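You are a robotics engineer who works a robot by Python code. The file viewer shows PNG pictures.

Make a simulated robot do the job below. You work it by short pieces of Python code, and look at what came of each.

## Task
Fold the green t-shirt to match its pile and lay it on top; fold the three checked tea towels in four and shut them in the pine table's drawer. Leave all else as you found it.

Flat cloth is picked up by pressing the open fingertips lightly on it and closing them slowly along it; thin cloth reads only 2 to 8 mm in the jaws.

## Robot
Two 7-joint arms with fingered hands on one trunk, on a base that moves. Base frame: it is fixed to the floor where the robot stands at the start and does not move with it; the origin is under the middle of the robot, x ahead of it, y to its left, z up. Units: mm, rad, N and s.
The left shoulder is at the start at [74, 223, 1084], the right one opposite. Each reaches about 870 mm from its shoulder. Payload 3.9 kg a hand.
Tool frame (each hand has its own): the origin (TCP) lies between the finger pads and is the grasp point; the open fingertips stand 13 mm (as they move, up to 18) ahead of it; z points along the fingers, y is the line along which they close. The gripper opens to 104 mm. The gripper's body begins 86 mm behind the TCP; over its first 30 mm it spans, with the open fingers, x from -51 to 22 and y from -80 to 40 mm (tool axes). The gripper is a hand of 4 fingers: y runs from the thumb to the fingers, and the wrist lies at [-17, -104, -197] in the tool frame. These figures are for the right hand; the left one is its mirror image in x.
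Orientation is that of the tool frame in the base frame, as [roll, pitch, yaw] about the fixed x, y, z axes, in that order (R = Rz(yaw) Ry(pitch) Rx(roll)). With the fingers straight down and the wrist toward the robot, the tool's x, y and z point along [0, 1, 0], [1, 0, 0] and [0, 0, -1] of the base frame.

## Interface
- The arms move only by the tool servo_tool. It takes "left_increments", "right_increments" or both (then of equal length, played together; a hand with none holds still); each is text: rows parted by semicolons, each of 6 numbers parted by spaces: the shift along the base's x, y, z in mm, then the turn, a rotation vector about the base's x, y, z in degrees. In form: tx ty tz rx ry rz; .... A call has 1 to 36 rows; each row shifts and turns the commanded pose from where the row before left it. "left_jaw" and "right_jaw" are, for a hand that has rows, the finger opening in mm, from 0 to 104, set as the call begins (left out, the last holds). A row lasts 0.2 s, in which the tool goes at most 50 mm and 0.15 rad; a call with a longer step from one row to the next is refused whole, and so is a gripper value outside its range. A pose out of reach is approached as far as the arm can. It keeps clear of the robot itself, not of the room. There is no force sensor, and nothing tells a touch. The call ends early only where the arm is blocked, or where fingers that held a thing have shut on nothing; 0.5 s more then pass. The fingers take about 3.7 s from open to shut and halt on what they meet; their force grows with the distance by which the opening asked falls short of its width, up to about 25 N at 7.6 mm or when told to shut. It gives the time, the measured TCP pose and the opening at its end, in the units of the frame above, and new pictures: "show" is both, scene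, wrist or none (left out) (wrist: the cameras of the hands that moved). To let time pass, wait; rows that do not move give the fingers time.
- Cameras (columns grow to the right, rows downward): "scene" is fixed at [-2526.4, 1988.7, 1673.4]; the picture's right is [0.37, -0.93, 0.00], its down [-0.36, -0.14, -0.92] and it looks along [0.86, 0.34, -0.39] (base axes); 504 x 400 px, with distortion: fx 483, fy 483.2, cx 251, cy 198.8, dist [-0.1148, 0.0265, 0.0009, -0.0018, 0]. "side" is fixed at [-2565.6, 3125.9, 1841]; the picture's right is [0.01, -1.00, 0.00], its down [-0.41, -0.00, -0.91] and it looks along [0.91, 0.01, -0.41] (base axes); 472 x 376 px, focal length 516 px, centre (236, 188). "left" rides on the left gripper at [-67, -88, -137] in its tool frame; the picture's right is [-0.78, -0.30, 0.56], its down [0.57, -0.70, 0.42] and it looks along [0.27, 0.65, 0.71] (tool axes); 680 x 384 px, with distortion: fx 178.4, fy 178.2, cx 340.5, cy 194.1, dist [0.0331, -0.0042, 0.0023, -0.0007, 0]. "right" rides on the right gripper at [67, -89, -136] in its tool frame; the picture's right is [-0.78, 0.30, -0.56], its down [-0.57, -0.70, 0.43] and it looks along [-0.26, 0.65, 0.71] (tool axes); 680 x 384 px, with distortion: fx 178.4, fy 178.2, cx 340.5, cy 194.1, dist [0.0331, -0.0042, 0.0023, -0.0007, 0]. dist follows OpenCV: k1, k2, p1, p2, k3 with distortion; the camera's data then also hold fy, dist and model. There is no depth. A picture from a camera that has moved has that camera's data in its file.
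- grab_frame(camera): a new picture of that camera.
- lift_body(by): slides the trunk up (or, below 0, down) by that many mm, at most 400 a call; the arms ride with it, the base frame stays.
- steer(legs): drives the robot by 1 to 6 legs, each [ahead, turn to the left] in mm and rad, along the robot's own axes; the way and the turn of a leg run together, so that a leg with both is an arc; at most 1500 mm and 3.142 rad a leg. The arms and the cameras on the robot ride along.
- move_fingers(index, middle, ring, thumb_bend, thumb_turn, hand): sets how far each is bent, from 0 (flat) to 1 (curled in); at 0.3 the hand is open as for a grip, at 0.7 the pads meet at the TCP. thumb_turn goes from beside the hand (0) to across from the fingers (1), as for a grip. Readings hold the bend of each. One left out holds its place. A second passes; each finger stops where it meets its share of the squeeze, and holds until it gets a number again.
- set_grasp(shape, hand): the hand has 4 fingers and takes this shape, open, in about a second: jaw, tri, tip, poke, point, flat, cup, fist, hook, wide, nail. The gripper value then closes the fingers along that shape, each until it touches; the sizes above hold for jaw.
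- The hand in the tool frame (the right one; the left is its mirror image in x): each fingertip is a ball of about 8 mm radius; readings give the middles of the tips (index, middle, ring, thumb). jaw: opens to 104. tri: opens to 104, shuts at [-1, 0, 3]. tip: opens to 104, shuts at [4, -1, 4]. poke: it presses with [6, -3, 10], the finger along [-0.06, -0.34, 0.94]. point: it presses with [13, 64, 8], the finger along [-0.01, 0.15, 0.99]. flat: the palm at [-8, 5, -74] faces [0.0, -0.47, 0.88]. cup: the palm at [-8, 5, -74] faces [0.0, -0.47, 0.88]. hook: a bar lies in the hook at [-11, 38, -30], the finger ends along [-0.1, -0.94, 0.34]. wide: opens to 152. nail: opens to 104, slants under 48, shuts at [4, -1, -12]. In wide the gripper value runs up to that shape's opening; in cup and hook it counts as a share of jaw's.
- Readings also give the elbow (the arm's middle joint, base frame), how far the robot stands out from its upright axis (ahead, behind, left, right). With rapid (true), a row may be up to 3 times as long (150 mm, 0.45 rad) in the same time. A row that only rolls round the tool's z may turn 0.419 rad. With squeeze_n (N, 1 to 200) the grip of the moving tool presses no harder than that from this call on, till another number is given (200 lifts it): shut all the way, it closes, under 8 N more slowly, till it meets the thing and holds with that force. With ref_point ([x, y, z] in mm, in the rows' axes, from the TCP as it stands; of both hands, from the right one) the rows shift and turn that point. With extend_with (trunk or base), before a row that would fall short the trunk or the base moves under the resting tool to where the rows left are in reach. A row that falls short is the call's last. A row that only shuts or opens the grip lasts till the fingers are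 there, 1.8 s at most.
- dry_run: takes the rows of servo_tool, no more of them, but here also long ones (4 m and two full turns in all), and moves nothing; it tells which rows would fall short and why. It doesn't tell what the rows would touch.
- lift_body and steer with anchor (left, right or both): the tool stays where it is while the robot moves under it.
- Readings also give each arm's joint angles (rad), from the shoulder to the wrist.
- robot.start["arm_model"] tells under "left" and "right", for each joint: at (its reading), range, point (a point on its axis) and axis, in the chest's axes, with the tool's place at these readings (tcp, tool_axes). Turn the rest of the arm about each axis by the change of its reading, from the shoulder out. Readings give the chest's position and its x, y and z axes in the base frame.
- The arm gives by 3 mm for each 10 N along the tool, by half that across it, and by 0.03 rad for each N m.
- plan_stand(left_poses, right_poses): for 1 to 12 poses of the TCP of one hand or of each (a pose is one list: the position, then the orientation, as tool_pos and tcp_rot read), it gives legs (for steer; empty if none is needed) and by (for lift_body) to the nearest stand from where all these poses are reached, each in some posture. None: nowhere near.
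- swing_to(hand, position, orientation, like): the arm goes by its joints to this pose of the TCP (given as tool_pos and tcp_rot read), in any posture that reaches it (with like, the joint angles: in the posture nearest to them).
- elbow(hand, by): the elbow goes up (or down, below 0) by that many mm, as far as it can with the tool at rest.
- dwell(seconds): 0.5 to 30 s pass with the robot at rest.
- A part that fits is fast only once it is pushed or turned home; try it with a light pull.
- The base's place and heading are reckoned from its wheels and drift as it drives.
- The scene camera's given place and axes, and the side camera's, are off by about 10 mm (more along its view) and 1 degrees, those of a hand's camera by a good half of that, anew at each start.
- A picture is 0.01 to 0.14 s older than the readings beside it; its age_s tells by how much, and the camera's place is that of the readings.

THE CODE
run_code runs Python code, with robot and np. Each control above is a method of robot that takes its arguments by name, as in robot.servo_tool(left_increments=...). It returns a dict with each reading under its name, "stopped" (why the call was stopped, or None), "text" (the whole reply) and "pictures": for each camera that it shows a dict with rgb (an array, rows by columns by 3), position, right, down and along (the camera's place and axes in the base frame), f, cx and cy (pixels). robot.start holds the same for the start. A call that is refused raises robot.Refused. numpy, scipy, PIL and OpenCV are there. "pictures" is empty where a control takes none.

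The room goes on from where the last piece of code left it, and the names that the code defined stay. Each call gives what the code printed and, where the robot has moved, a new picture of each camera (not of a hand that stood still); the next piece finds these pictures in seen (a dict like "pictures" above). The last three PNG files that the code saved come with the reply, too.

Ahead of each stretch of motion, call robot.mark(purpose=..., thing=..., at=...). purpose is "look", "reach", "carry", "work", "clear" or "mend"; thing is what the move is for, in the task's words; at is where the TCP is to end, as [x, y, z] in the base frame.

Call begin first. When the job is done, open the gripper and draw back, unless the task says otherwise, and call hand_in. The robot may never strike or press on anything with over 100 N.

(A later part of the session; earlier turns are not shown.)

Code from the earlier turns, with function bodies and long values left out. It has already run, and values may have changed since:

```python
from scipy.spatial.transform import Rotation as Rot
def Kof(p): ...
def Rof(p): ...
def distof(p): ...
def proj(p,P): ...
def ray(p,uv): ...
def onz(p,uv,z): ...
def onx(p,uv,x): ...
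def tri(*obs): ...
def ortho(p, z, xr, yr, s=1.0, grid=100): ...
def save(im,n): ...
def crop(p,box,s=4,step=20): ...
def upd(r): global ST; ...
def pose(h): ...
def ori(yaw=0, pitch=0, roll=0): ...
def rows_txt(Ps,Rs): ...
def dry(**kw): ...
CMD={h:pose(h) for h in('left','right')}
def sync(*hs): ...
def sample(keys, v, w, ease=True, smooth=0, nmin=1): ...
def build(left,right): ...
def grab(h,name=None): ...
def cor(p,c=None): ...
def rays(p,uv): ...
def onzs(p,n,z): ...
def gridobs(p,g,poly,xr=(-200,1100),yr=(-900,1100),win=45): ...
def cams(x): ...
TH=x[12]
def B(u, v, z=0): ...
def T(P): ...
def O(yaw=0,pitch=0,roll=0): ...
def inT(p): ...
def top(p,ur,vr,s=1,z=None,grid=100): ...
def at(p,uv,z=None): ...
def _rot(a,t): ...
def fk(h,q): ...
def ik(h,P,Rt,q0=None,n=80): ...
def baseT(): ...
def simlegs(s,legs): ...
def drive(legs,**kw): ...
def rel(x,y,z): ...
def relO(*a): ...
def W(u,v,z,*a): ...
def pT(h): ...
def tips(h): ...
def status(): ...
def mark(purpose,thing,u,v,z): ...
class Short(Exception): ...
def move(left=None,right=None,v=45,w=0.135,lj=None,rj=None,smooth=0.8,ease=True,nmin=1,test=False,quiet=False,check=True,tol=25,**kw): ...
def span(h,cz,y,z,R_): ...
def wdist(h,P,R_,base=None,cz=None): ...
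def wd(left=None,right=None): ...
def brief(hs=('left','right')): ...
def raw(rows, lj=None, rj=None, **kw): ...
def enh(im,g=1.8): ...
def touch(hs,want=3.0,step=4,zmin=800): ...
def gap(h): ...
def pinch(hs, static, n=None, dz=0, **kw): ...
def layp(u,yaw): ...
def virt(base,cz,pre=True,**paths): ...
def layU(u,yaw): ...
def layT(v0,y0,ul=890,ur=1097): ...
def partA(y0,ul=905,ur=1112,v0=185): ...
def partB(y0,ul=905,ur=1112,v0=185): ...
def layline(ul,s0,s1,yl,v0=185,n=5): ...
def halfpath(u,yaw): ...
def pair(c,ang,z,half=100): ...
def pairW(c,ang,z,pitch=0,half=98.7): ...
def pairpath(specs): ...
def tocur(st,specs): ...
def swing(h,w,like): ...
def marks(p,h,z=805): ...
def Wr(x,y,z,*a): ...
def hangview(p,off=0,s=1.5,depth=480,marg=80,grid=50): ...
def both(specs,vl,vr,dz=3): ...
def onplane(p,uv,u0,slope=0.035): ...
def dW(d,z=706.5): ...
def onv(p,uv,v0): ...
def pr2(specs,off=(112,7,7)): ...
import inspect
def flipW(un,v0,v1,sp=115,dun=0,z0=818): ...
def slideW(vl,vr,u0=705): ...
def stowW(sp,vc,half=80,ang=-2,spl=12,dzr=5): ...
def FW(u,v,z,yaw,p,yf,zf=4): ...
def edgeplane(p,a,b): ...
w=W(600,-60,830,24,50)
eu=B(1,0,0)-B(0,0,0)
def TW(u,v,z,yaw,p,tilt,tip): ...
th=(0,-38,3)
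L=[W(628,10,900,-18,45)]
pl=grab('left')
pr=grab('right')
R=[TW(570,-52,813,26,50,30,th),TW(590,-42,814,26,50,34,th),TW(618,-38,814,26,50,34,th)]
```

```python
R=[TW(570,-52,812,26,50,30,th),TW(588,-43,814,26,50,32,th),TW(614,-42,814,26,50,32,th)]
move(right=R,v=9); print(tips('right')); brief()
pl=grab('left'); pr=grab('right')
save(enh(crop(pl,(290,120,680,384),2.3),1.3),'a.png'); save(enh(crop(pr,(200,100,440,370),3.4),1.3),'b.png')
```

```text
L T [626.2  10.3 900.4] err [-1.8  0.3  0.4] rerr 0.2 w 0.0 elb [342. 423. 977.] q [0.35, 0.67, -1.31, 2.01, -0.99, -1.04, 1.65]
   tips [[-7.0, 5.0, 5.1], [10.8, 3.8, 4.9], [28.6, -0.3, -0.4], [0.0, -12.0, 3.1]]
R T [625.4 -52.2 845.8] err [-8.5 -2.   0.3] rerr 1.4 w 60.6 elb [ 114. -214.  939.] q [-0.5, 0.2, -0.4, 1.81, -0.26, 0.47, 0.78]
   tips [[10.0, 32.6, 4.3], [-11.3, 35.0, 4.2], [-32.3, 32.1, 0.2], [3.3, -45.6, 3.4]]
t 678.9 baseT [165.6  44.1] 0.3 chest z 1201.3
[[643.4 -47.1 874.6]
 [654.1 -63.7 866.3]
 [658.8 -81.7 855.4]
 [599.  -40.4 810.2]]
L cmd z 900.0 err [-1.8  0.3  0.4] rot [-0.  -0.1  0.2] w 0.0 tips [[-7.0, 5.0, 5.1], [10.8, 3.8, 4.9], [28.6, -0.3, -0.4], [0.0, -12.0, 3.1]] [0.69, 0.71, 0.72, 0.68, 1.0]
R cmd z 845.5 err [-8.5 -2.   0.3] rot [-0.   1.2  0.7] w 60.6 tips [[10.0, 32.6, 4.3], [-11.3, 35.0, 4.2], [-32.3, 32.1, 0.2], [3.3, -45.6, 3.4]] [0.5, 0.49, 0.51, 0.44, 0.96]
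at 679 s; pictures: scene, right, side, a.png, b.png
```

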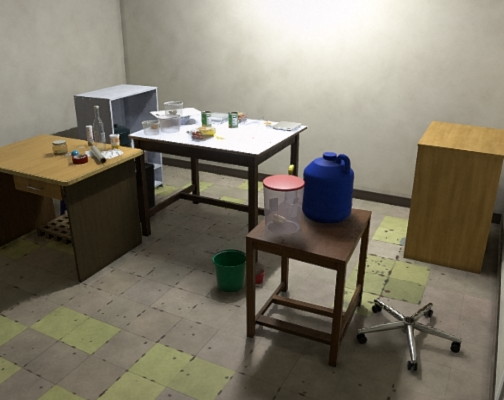

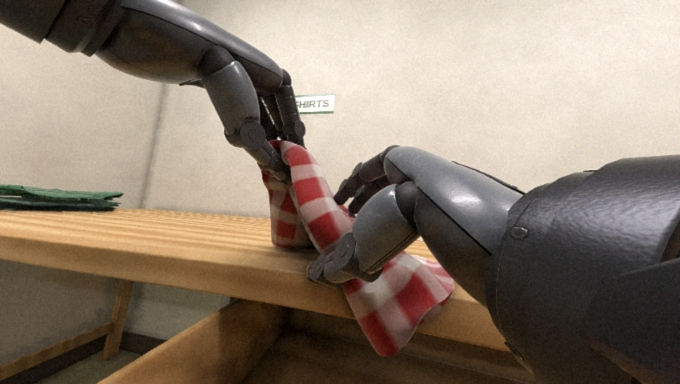

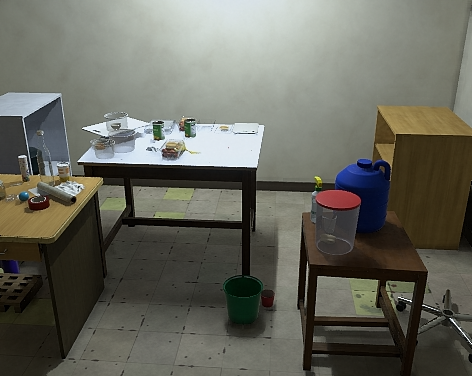

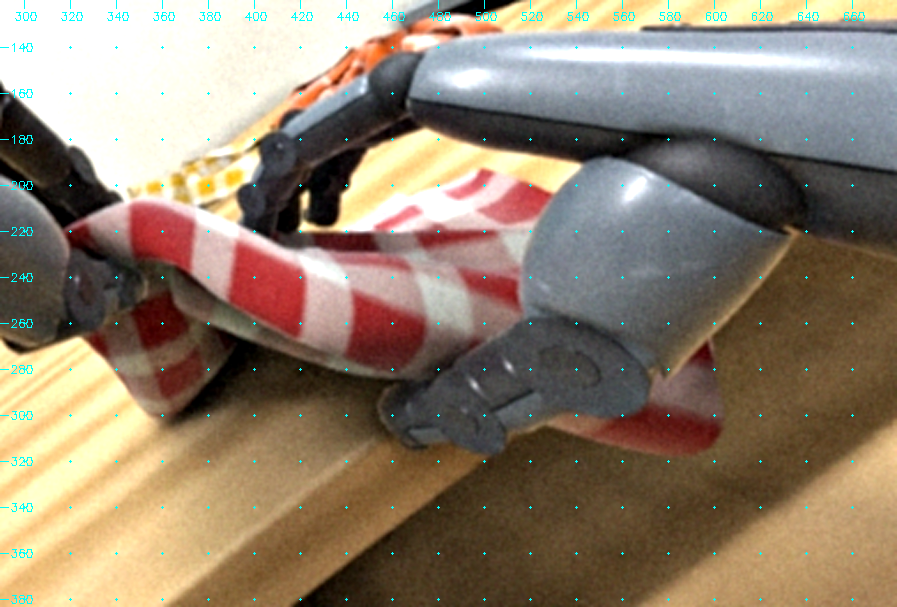

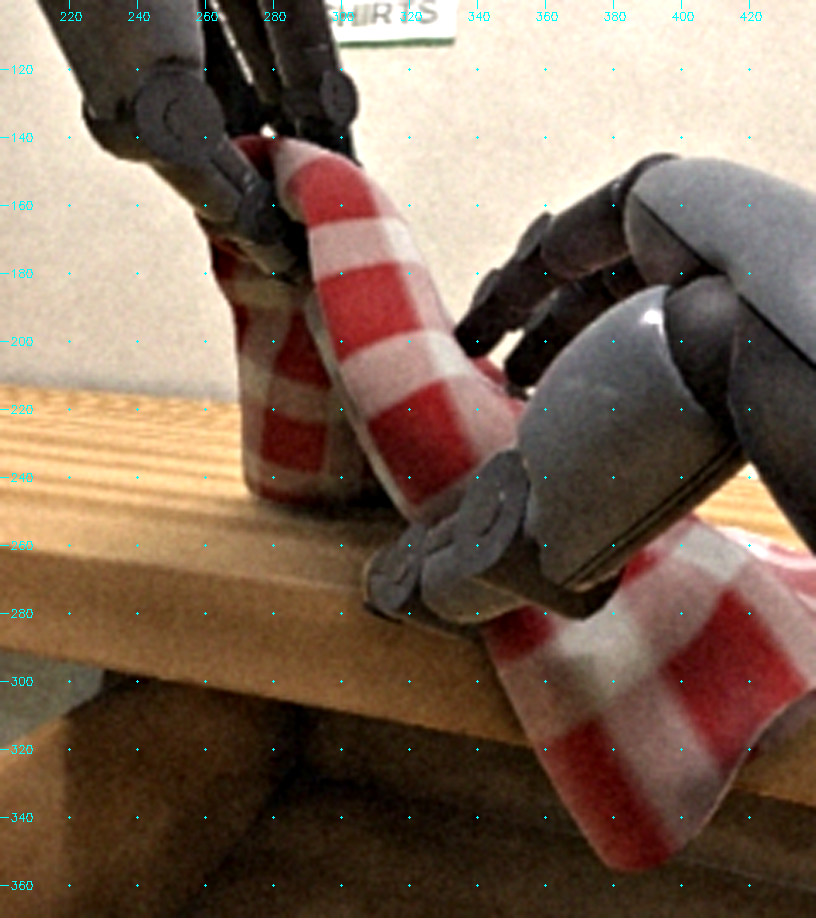

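```python
raw({'right':[(-8,-2,1),(-6,-1,3),(-2,0,4)]})
brief(); print(tips('right'))
pl=grab('left'); pr=grab('right')
save(enh(crop(pl,(290,120,680,384),2.3),1.3),'a.png'); save(enh(crop(pr,(200,100,440,370),3.4),1.3),'b.png')
```

```text
L cmd z 900.0 err [ 0.5  0.7 -0.5] rot [-0.   0.1  0.2] w 0.0 tips [[-7.0, 5.0, 5.1], [10.8, 3.8, 4.9], [28.6, -0.3, -0.4], [0.0, -12.0, 3.1]] [0.69, 0.71, 0.72, 0.68, 1.0]
R cmd z 853.5 err [-1.5 -0.7 -0.6] rot [-0.2  0.1  0.2] w 45.5 tips [[9.1, 30.4, 4.4], [-11.5, 30.4, 3.7], [-31.4, 25.2, 1.5], [-0.3, -31.2, 2.7]] [0.53, 0.53, 0.57, 0.51, 1.0]
[[633.  -49.2 879.9]
 [641.6 -65.3 870.4]
 [645.9 -81.  857.6]
 [600.3 -47.4 826.8]]
at 680 s; pictures: scene, right, side, a.png, b.png
```

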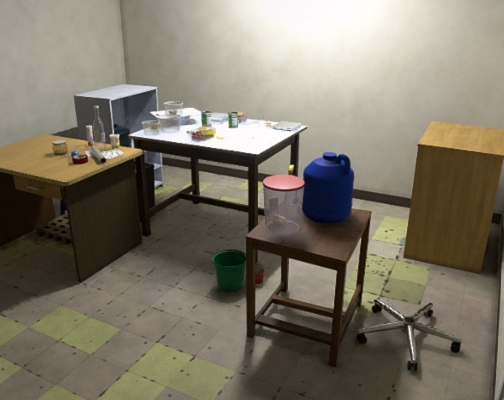

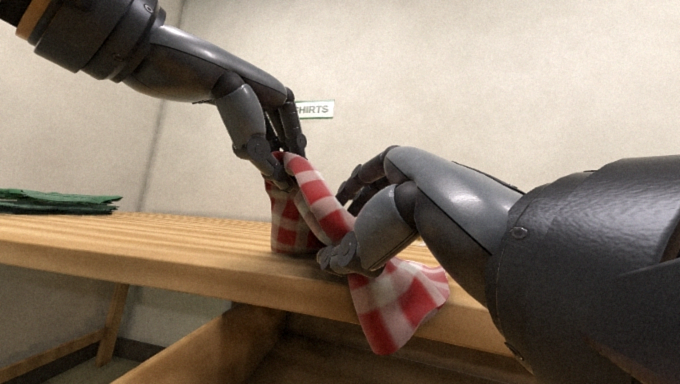

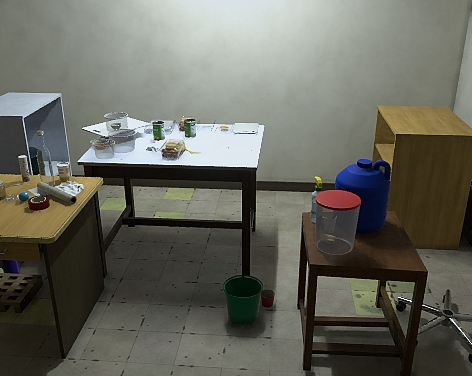

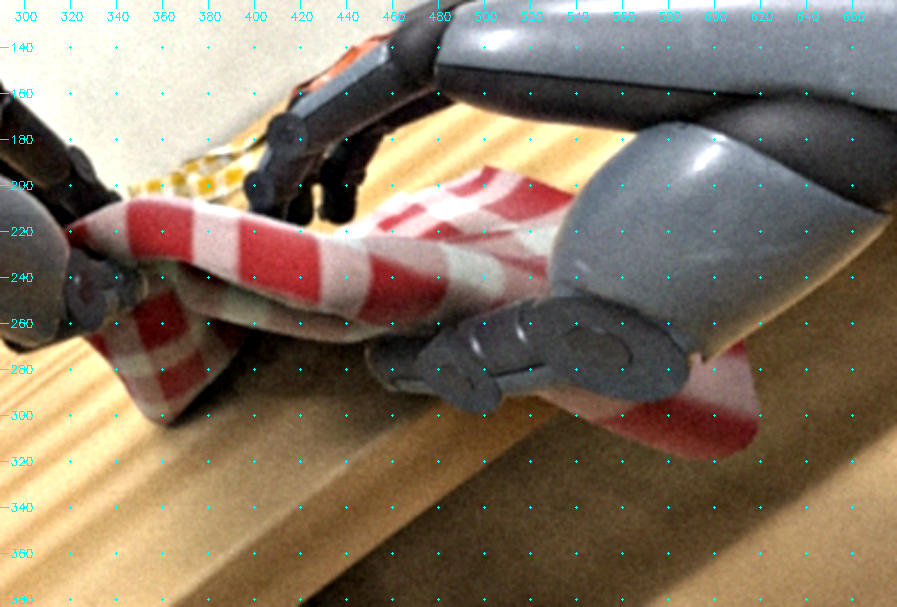

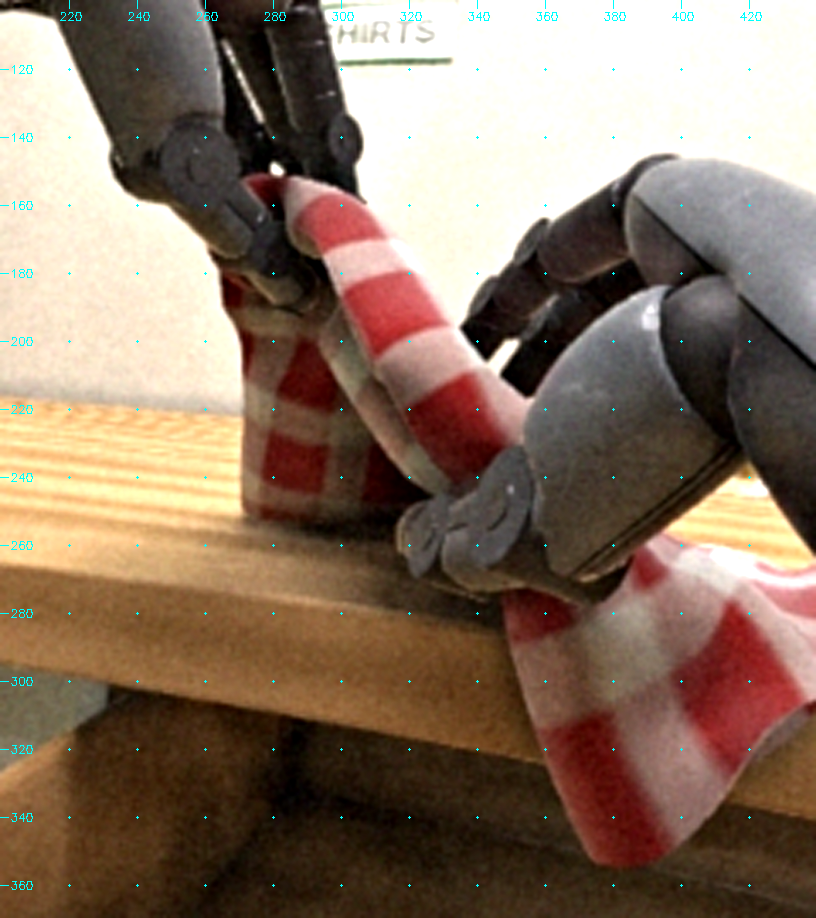

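```python
th=(0,-31,3)
L=[W(628,11,895,-26,45),W(628,8,868,-28,45)]
R=[TW(616,-46,826,14,48,28,th),TW(622,-60,825,8,48,20,th)]
if move(left=L,right=R,test=True):
    move(left=L,right=R,v=7)
    brief(); print(tips('right'))
pl=grab('left'); pr=grab('right')
save(enh(crop(pl,(290,120,680,384),2.3),1.3),'a.png'); save(enh(crop(pr,(200,100,440,370),3.4),1.3),'b.png')
```

```text
5 rows: every row is in reach
L T [627.8   9.3 867.2] err [-0.2  1.3 -0.8] rerr 0.1 w 0.0 elb [344. 445. 995.] q [0.37, 0.77, -1.31, 1.93, -1.11, -0.8, 1.84]
   tips [[-7.0, 5.0, 5.1], [10.8, 3.8, 4.9], [29.8, -1.1, -0.9], [0.0, -12.0, 3.1]]
R T [638.3 -65.9 848.7] err [-2.   0.3 -0.7] rerr 0.5 w 56.0 elb [ 141. -319.  966.] q [-0.41, 0.58, -0.48, 2.25, 2.0, 0.42, -1.35]
   tips [[9.9, 37.5, 4.2], [-10.8, 36.2, 3.9], [-33.1, 36.6, 1.3], [0.5, -38.0, 2.0]]
t 683.8 baseT [165.8  44.1] 0.3 chest z 1201.0
L cmd z 868.0 err [-0.2  1.3 -0.8] rot [-0.  -0.1 -0. ] w 0.0 tips [[-7.0, 5.0, 5.1], [10.8, 3.8, 4.9], [29.8, -1.1, -0.9], [0.0, -12.0, 3.1]] [0.69, 0.71, 0.72, 0.68, 1.0]
R cmd z 849.4 err [-2.   0.3 -0.7] rot [ 0.  -0.   0.5] w 56.0 tips [[9.9, 37.5, 4.2], [-10.8, 36.2, 3.9], [-33.1, 36.6, 1.3], [0.5, -38.0, 2.0]] [0.48, 0.48, 0.48, 0.5, 1.0]
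[[ 664.8  -61.3  876.9]
 [ 666.8  -80.5  869.2]
 [ 668.4 -102.1  863.4]
 [ 614.5  -58.6  819.9]]
at 684 s; pictures: scene, right, left, side, a.png, b.png
```

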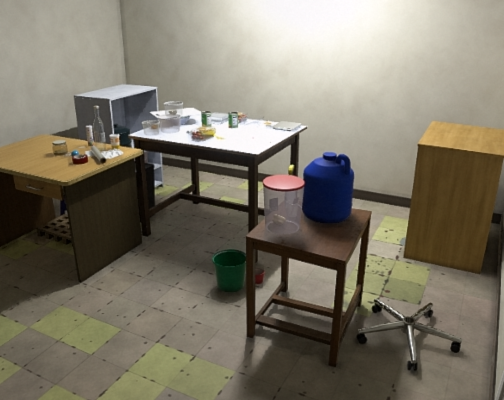

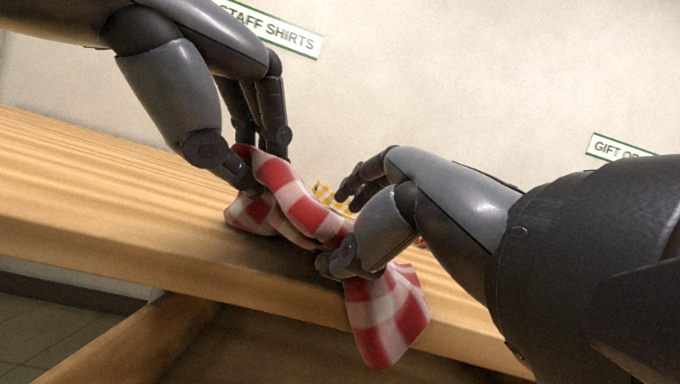

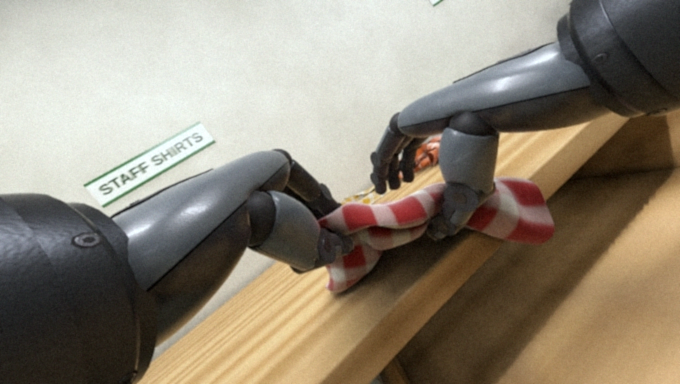

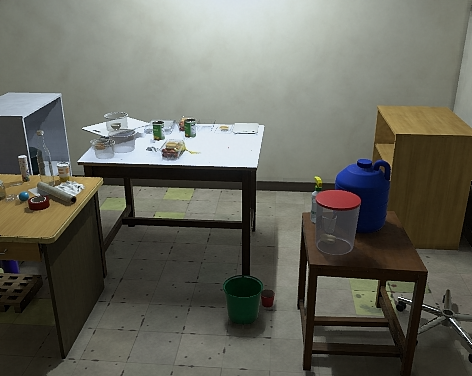

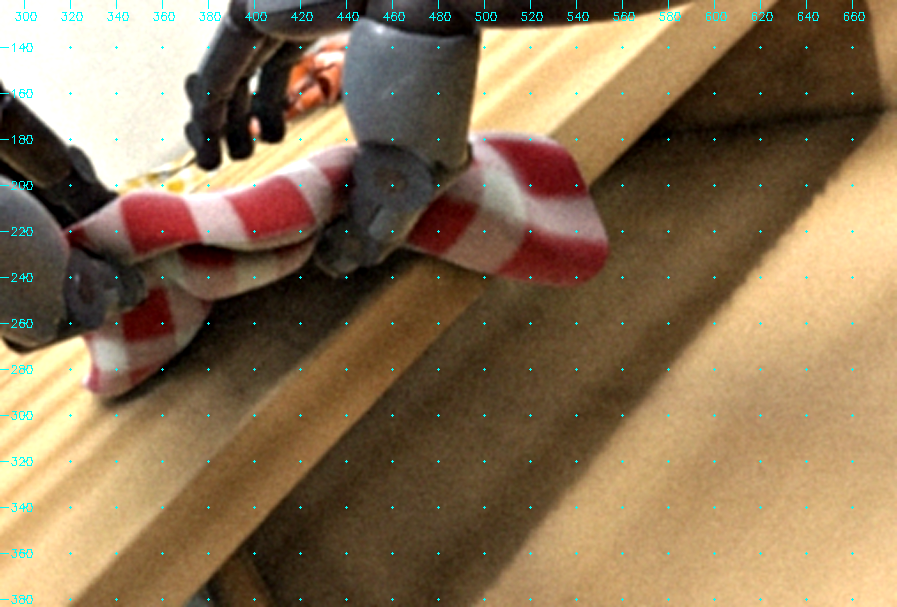

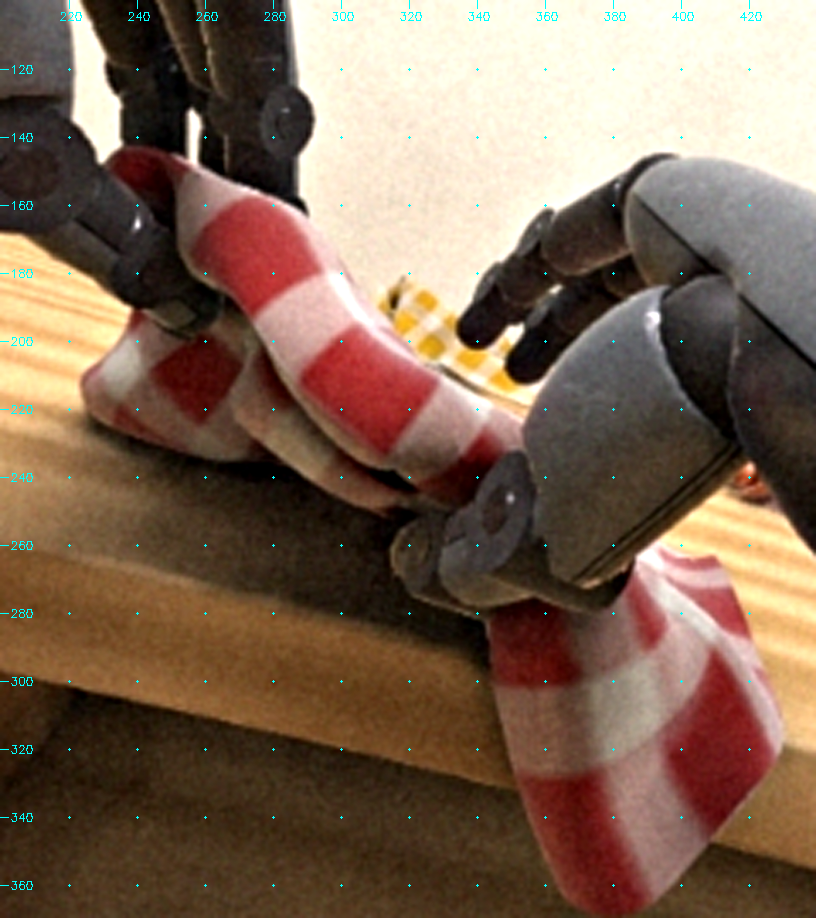

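```python
mark('mend','red checked tea towel',690,-135,850)
th=(0,-38,3)
R=[TW(580,-55,822,14,48,18,th),W(585,-95,872,14,42),W(630,-130,885,10,20),W(680,-138,862,5,5)]
L=[W(628,9,868,-28,45),W(630,12,866,-26,45),W(636,18,858,-22,40),W(642,20,850,-20,35)]
if move(left=L,right=R,test=True):
    move(left=L,right=R,v=[12,18,22,20])
pl=grab('left'); pr=grab('right')
save(top(pr,(520,820),(-280,80),2.5,z=810),'a.png'); save(enh(crop(pl,(290,100,620,384),2.8),1.2),'b.png')
```

```text
10 rows: right hand would fall short: row 6, 7, 8, 9, 10 (row 6: joint 4, 5 at its end (1 is at the shoulder); short by 6.0 mm and 0.035 rad; another posture of the arm reaches the last pose; with extend_with the robot looks for a place from which the rows are in reach)
at 684 s; pictures: scene, side, a.png, b.png
```

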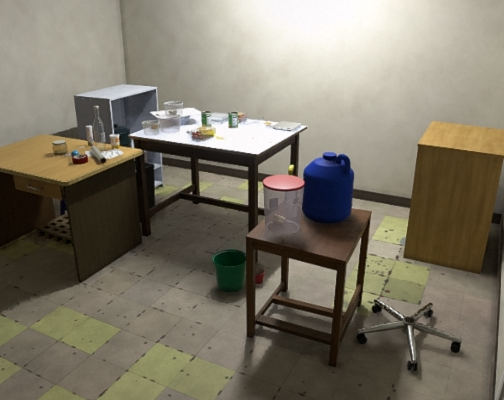

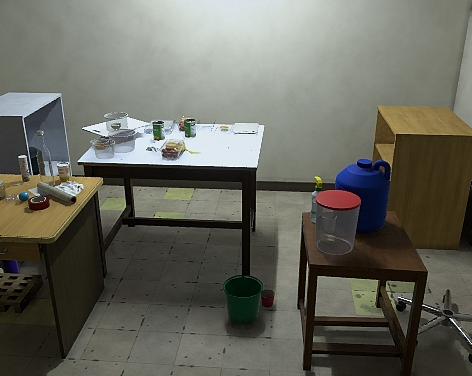

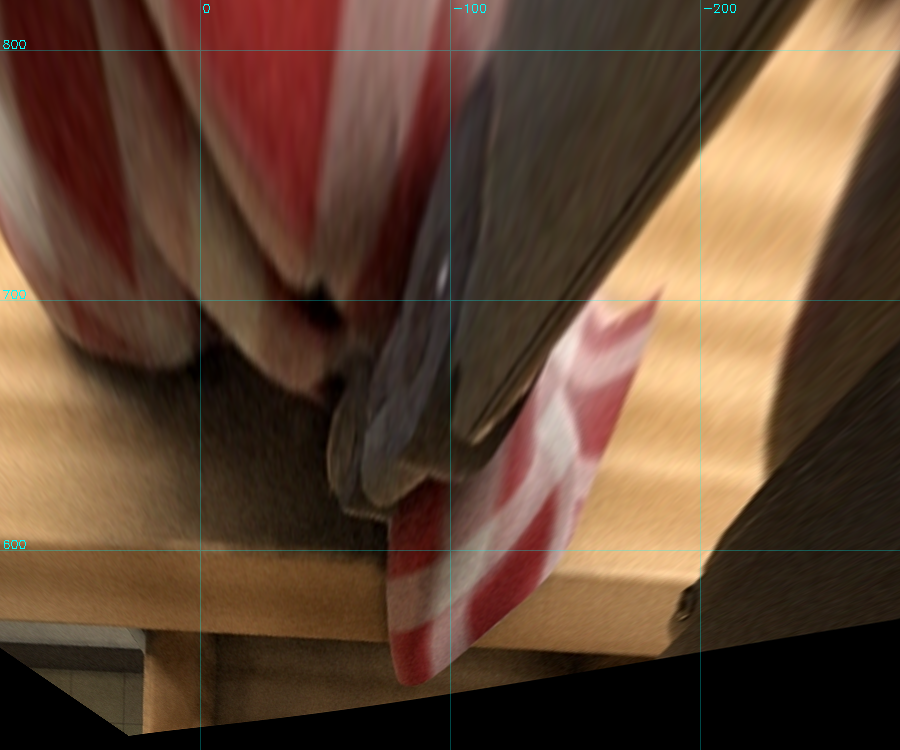

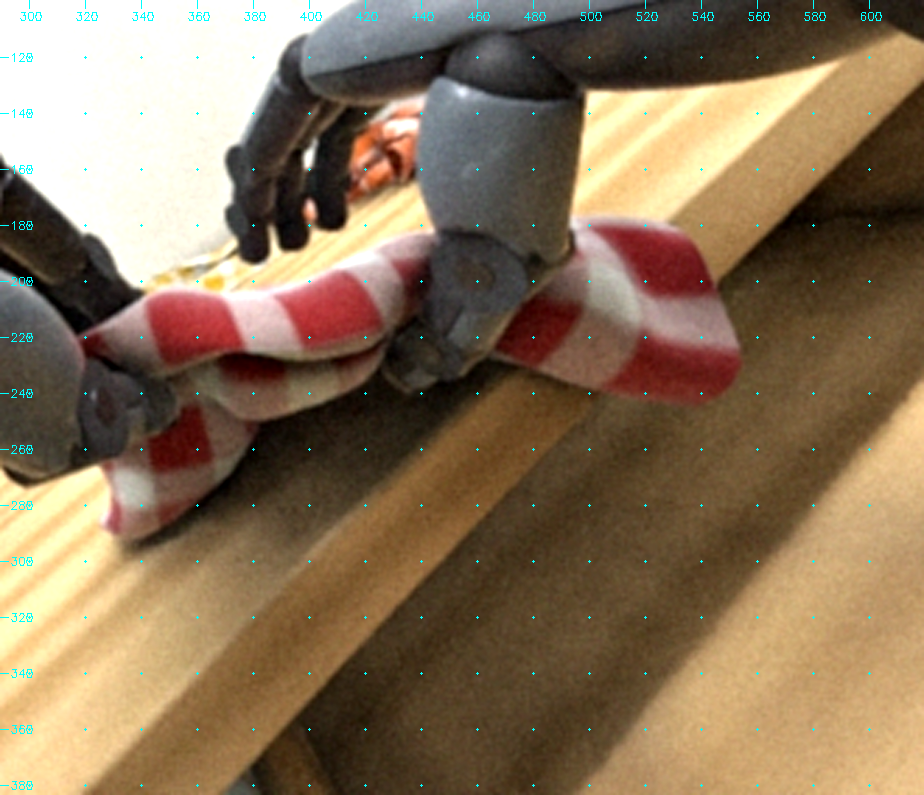

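```python
cands={'back':[TW(600,-50,824,20,50,26,th),TW(570,-68,820,26,50,22,th),W(560,-100,865,26,48),W(620,-135,890,16,22),W(680,-140,865,6,5)],
 'back2':[TW(600,-50,824,22,50,30,th),TW(565,-68,820,32,50,22,th),W(555,-110,865,34,45),W(620,-140,890,24,20),W(680,-140,865,10,5)],
 'right':[TW(580,-55,822,14,48,18,th),W(590,-120,875,25,42),W(640,-170,890,30,22),W(680,-145,865,15,5)]}
for k,R in cands.items():
    print(k,end=' '); move(right=R,test=True)
```

```text
back 14 rows: every row is in reach
back2 15 rows: every row is in reach
right 11 rows: right hand would fall short: row 9, 10, 11 (row 9: joint 3, 5 at its end (1 is at the shoulder); short by 11.0 mm and 0.087 rad; another posture of the arm reaches the last pose; with extend_with the robot looks for a place from which the rows are in reach)
at 684 s; pictures: scene, side
```

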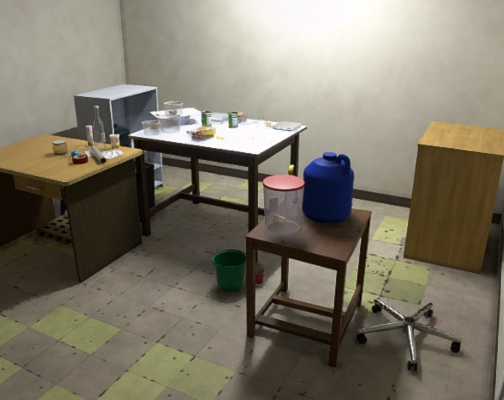

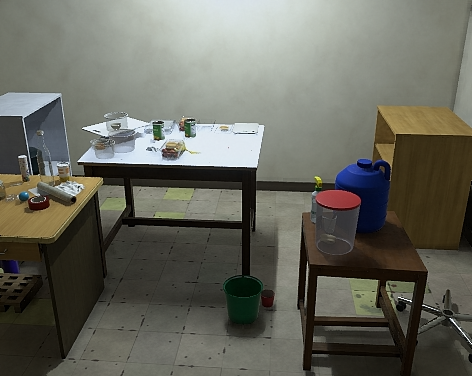

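```python
R=[TW(600,-50,824,20,50,26,th),TW(560,-55,824,26,50,22,th),W(562,-78,885,26,48),W(620,-135,895,16,22),W(672,-140,865,6,5)]
if move(right=R,test=True):
    move(right=R,v=[10,14,20,24,20],rj=40)
pl=grab('left'); pr=grab('right')
save(top(pr,(520,820),(-280,80),2.5,z=810),'a.png'); save(enh(crop(pl,(290,100,620,384),2.8),1.2),'b.png')
```

```text
14 rows: every row is in reach
L T [628.2   9.1 867.3] err [ 0.2  1.1 -0.7] rerr 0.1 w 0.0 elb [344. 444. 995.] q [0.37, 0.77, -1.31, 1.93, -1.11, -0.79, 1.84]
   tips [[-7.0, 5.0, 5.1], [10.8, 3.8, 4.9], [29.8, -1.1, -0.9], [0.0, -12.0, 3.1]]
R T [ 670.7 -140.1  864.6] err [-1.3 -0.1 -0.4] rerr 0.4 w 40.3 elb [ 236. -205.  913.] q [-0.1, 0.13, -0.27, 2.18, -0.02, -1.33, 0.18]
   tips [[7.8, 28.1, 3.6], [-10.8, 27.6, 3.3], [-32.0, 28.0, 0.7], [0.2, -28.6, 3.8]]
t 687.8 baseT [165.7  44.1] 0.3 chest z 1201.8
at 688 s; pictures: scene, right, side, a.png, b.png
```

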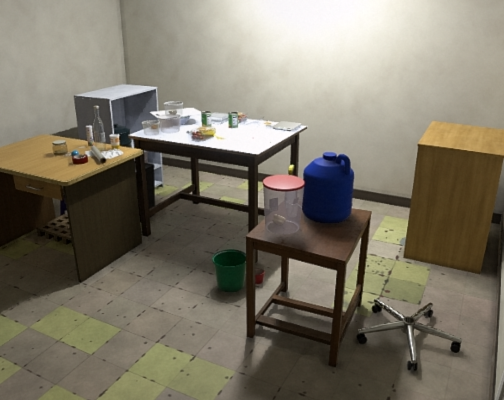

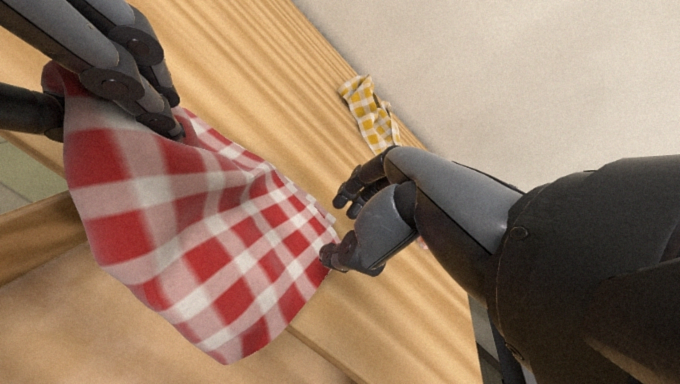

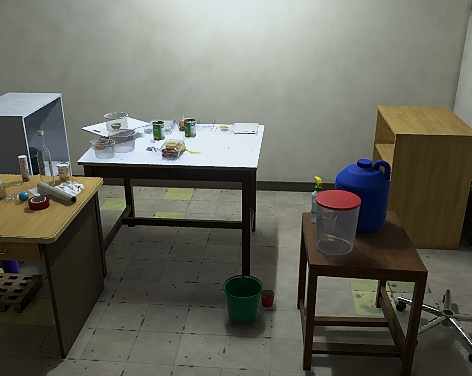

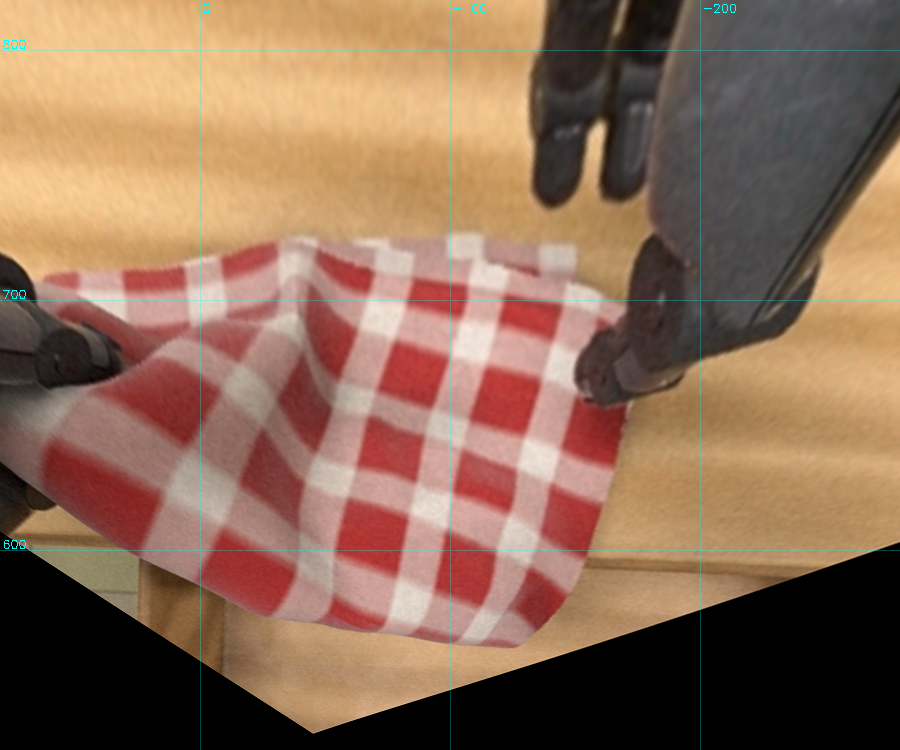

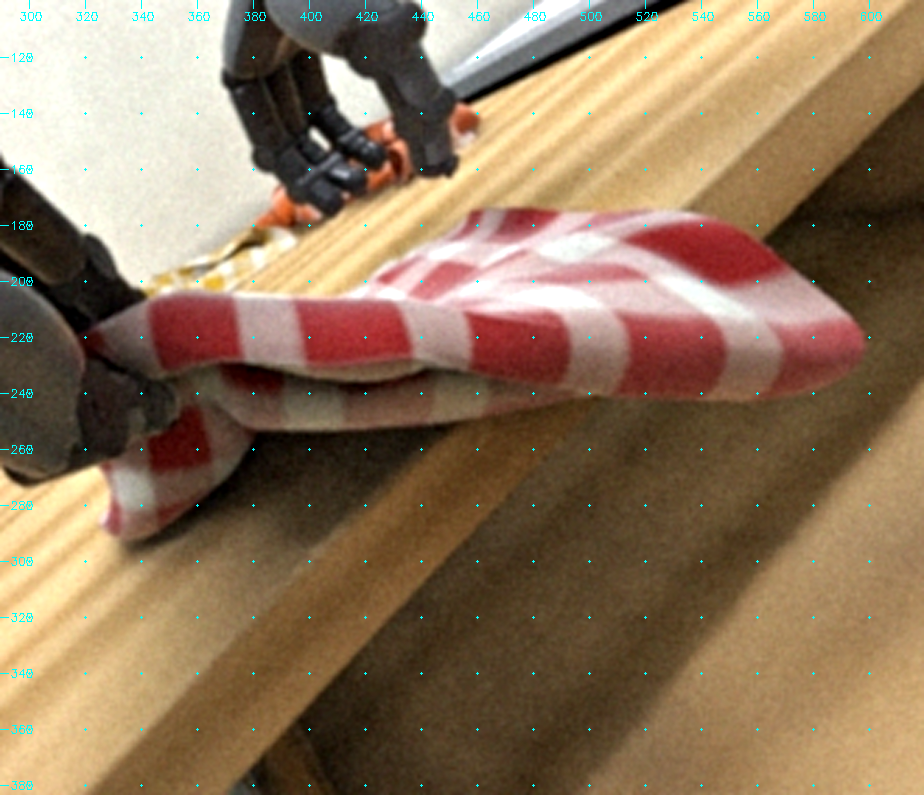

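```python
move(right=[W(676,-122,840,4,3),W(676,-122,827,4,3)],v=14,rj=14,nmin=5)
r=touch(['right'],want=2.5)
z=pT('right')[2]-2.5
zc=CMD['right'][0][2]; print(zc)
mark('mend','red checked tea towel',808,-88,zc)
R=[W(715,-126,zc,12,3),W(765,-112,zc,26,3),W(808,-88,zc,40,3)]
L=[W(632,2,858,-18,40),W(645,-20,840,-5,32),W(662,-46,822,8,25)]
if move(left=L,right=R,test=True):
    move(left=L,right=R,v=13)
brief()
pl=grab('left'); pr=grab('right')
save(top(pr,(560,900),(-260,140),2.2,z=810),'a.png'); save(top(pl,(560,900),(-260,140),2.2,z=810),'b.png')
```

```text
L T [628.3   9.  867.3] err [ 0.3  1.  -0.7] rerr 0.1 w 0.0 elb [344. 444. 995.] q [0.37, 0.77, -1.31, 1.93, -1.11, -0.79, 1.84]
   tips [[-7.0, 5.0, 5.1], [10.8, 3.8, 4.9], [29.8, -1.1, -0.9], [0.0, -12.0, 3.1]]
R T [ 675.1 -121.9  826.8] err [-0.9  0.1 -0.2] rerr 0.4 w 12.5 elb [ 241. -230.  916.] q [-0.08, 0.23, -0.38, 2.08, -0.06, -1.26, 0.37]
   tips [[8.2, 14.1, 4.0], [-11.1, 15.7, 3.8], [-31.3, 14.8, -1.0], [-0.6, -15.2, 2.7]]
t 689.3 baseT [165.8  44.1] 0.3 chest z 1201.7
R cmd z 819.0 err [-1.6 -0.   2.9] rot [-0.3 -0.   0.3] w 13.6 tips [[7.8, 15.0, 4.1], [-11.1, 15.7, 3.8], [-31.3, 14.8, -1.0], [-0.2, -14.8, 2.7]] [0.64, 0.65, 0.65, 0.65, 1.0]
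819.0
7 rows: every row is in reach
L T [661.7 -44.6 822.4] err [-0.3  1.4  0.4] rerr 0.2 w 0.0 elb [354. 265. 934.] q [0.38, 0.1, -1.22, 1.54, -0.7, -1.44, 1.52]
   tips [[-7.0, 5.0, 5.1], [10.8, 3.8, 4.9], [29.8, -1.1, -0.9], [0.0, -12.0, 3.1]]
R T [806.4 -88.9 823.2] err [-1.6 -0.9  4.2] rerr 0.6 w 13.9 elb [ 394. -260.  968.] q [0.44, 0.38, -0.35, 1.56, 0.67, -1.14, -0.25]
   tips [[7.8, 15.0, 4.1], [-11.1, 15.7, 3.8], [-31.3, 14.8, -1.0], [0.2, -15.6, 3.1]]
t 693.4 baseT [165.7  44.1] 0.3 chest z 1201.4
L cmd z 822.0 err [-0.3  1.4  0.4] rot [-0.1 -0.2 -0.1] w 0.0 tips [[-7.0, 5.0, 5.1], [10.8, 3.8, 4.9], [29.8, -1.1, -0.9], [0.0, -12.0, 3.1]] [0.69, 0.71, 0.72, 0.68, 1.0]
R cmd z 819.0 err [-1.6 -0.9  4.2] rot [-0.5  0.2 -0. ] w 13.9 tips [[7.8, 15.0, 4.1], [-11.1, 15.7, 3.8], [-31.3, 14.8, -1.0], [0.2, -15.6, 3.1]] [0.65, 0.64, 0.65, 0.65, 1.0]
at 693 s; pictures: scene, right, left, side, a.png, b.png
```

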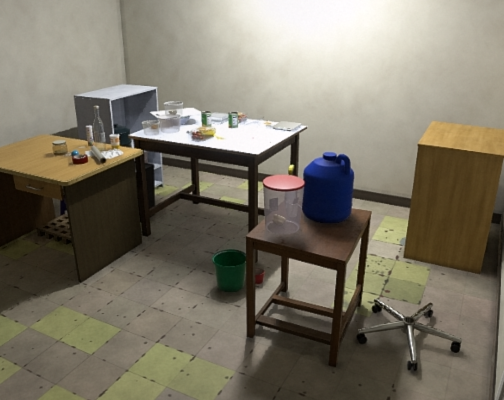

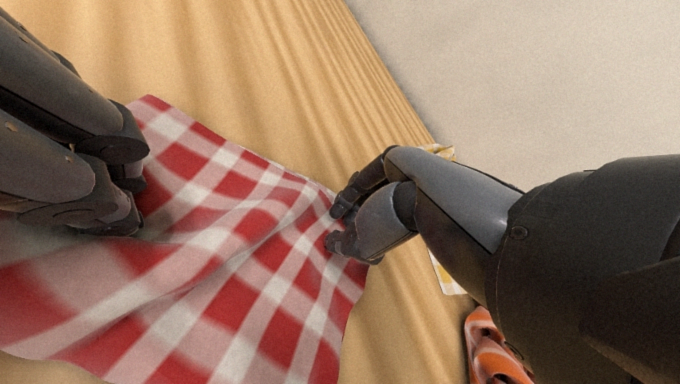

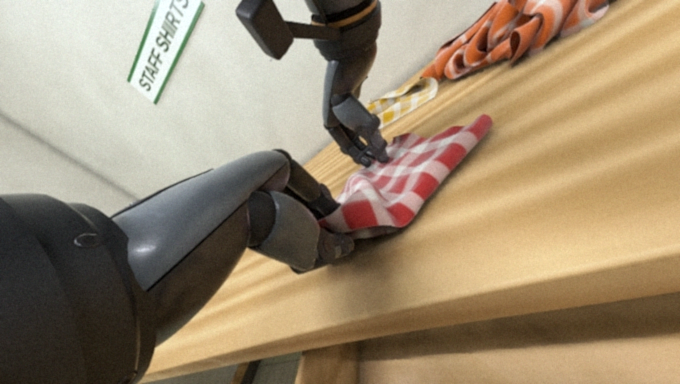

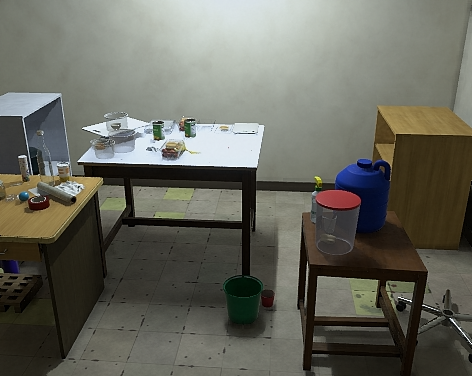

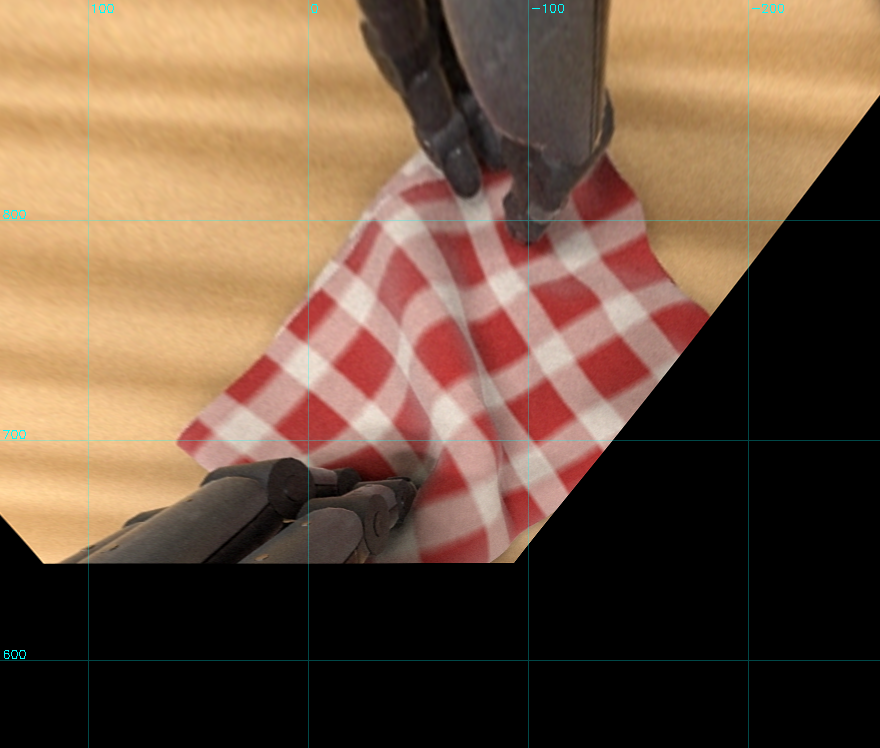

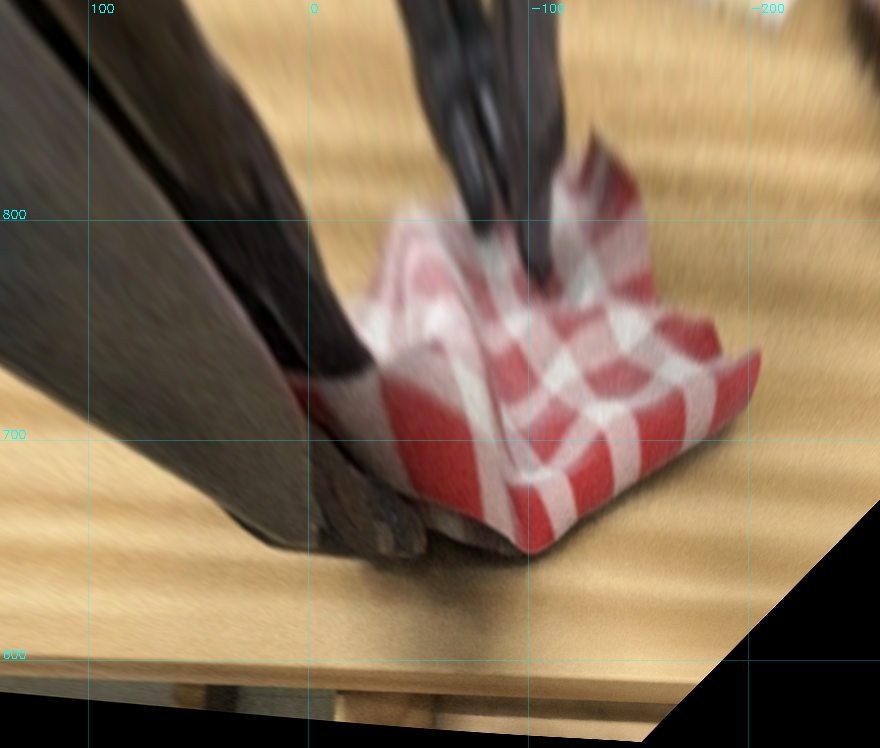

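```python
mark('mend','red checked tea towel',640,-28,822)
move(left=[W(638,-26,823,20,22)],v=8)
raw({'left':[(-2,-1,0),(-3,-1,0),(-3,-1,1),(-3,-1,2),(-4,-1,3),(-6,-2,4)]},lj=36)
L=[W(600,-36,850,18,22),W(620,0,885,5,15),W(660,35,870,0,10)]
if move(left=L,test=True): move(left=L,v=[12,22,20])
pl=grab('left'); pr=grab('right')
save(top(pr,(560,900),(-260,140),2.2,z=810),'a.png'); save(top(pl,(560,900),(-260,140),2.2,z=810),'b.png')
```

```text
L T [638.5 -24.6 822.6] err [ 0.5  1.4 -0.4] rerr 0.1 w 0.0 elb [334. 245. 928.] q [0.31, 0.02, -1.19, 1.53, -0.74, -1.63, 1.56]
   tips [[-7.0, 5.0, 5.1], [10.8, 3.8, 4.9], [29.8, -1.1, -0.9], [1.1, -11.1, 2.9]]
R T [807.2 -87.3 822. ] err [-0.8  0.7  3. ] rerr 0.3 w 10.7 elb [ 393. -259.  967.] q [0.43, 0.38, -0.35, 1.55, 0.67, -1.13, -0.25]
   tips [[7.7, 10.2, 2.8], [-11.4, 12.0, 3.0], [-30.5, 7.3, -0.1], [0.8, -8.3, 2.0]]
t 695.1 baseT [165.8  44.1] 0.3 chest z 1201.4
6 rows: every row is in reach
L T [660.   36.5 870.4] err [-0.   1.5  0.4] rerr 0.2 w 37.1 elb [340. 325. 935.] q [0.3, 0.29, -0.97, 1.97, -0.31, -1.48, 1.08]
   tips [[-8.9, 26.4, 4.9], [11.1, 26.2, 4.4], [31.9, 25.7, 1.4], [0.1, -27.5, 3.3]]
R T [807.3 -87.4 822.3] err [-0.7  0.6  3.3] rerr 0.4 w 9.9 elb [ 393. -259.  967.] q [0.43, 0.38, -0.35, 1.55, 0.67, -1.13, -0.25]
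   tips [[8.1, 10.8, 3.2], [-10.7, 11.9, 2.9], [-30.1, 7.7, 0.2], [1.0, -11.5, 2.0]]
t 699.1 baseT [165.7  44.1] 0.3 chest z 1201.5
at 699 s; pictures: scene, right, left, side, a.png, b.png
```

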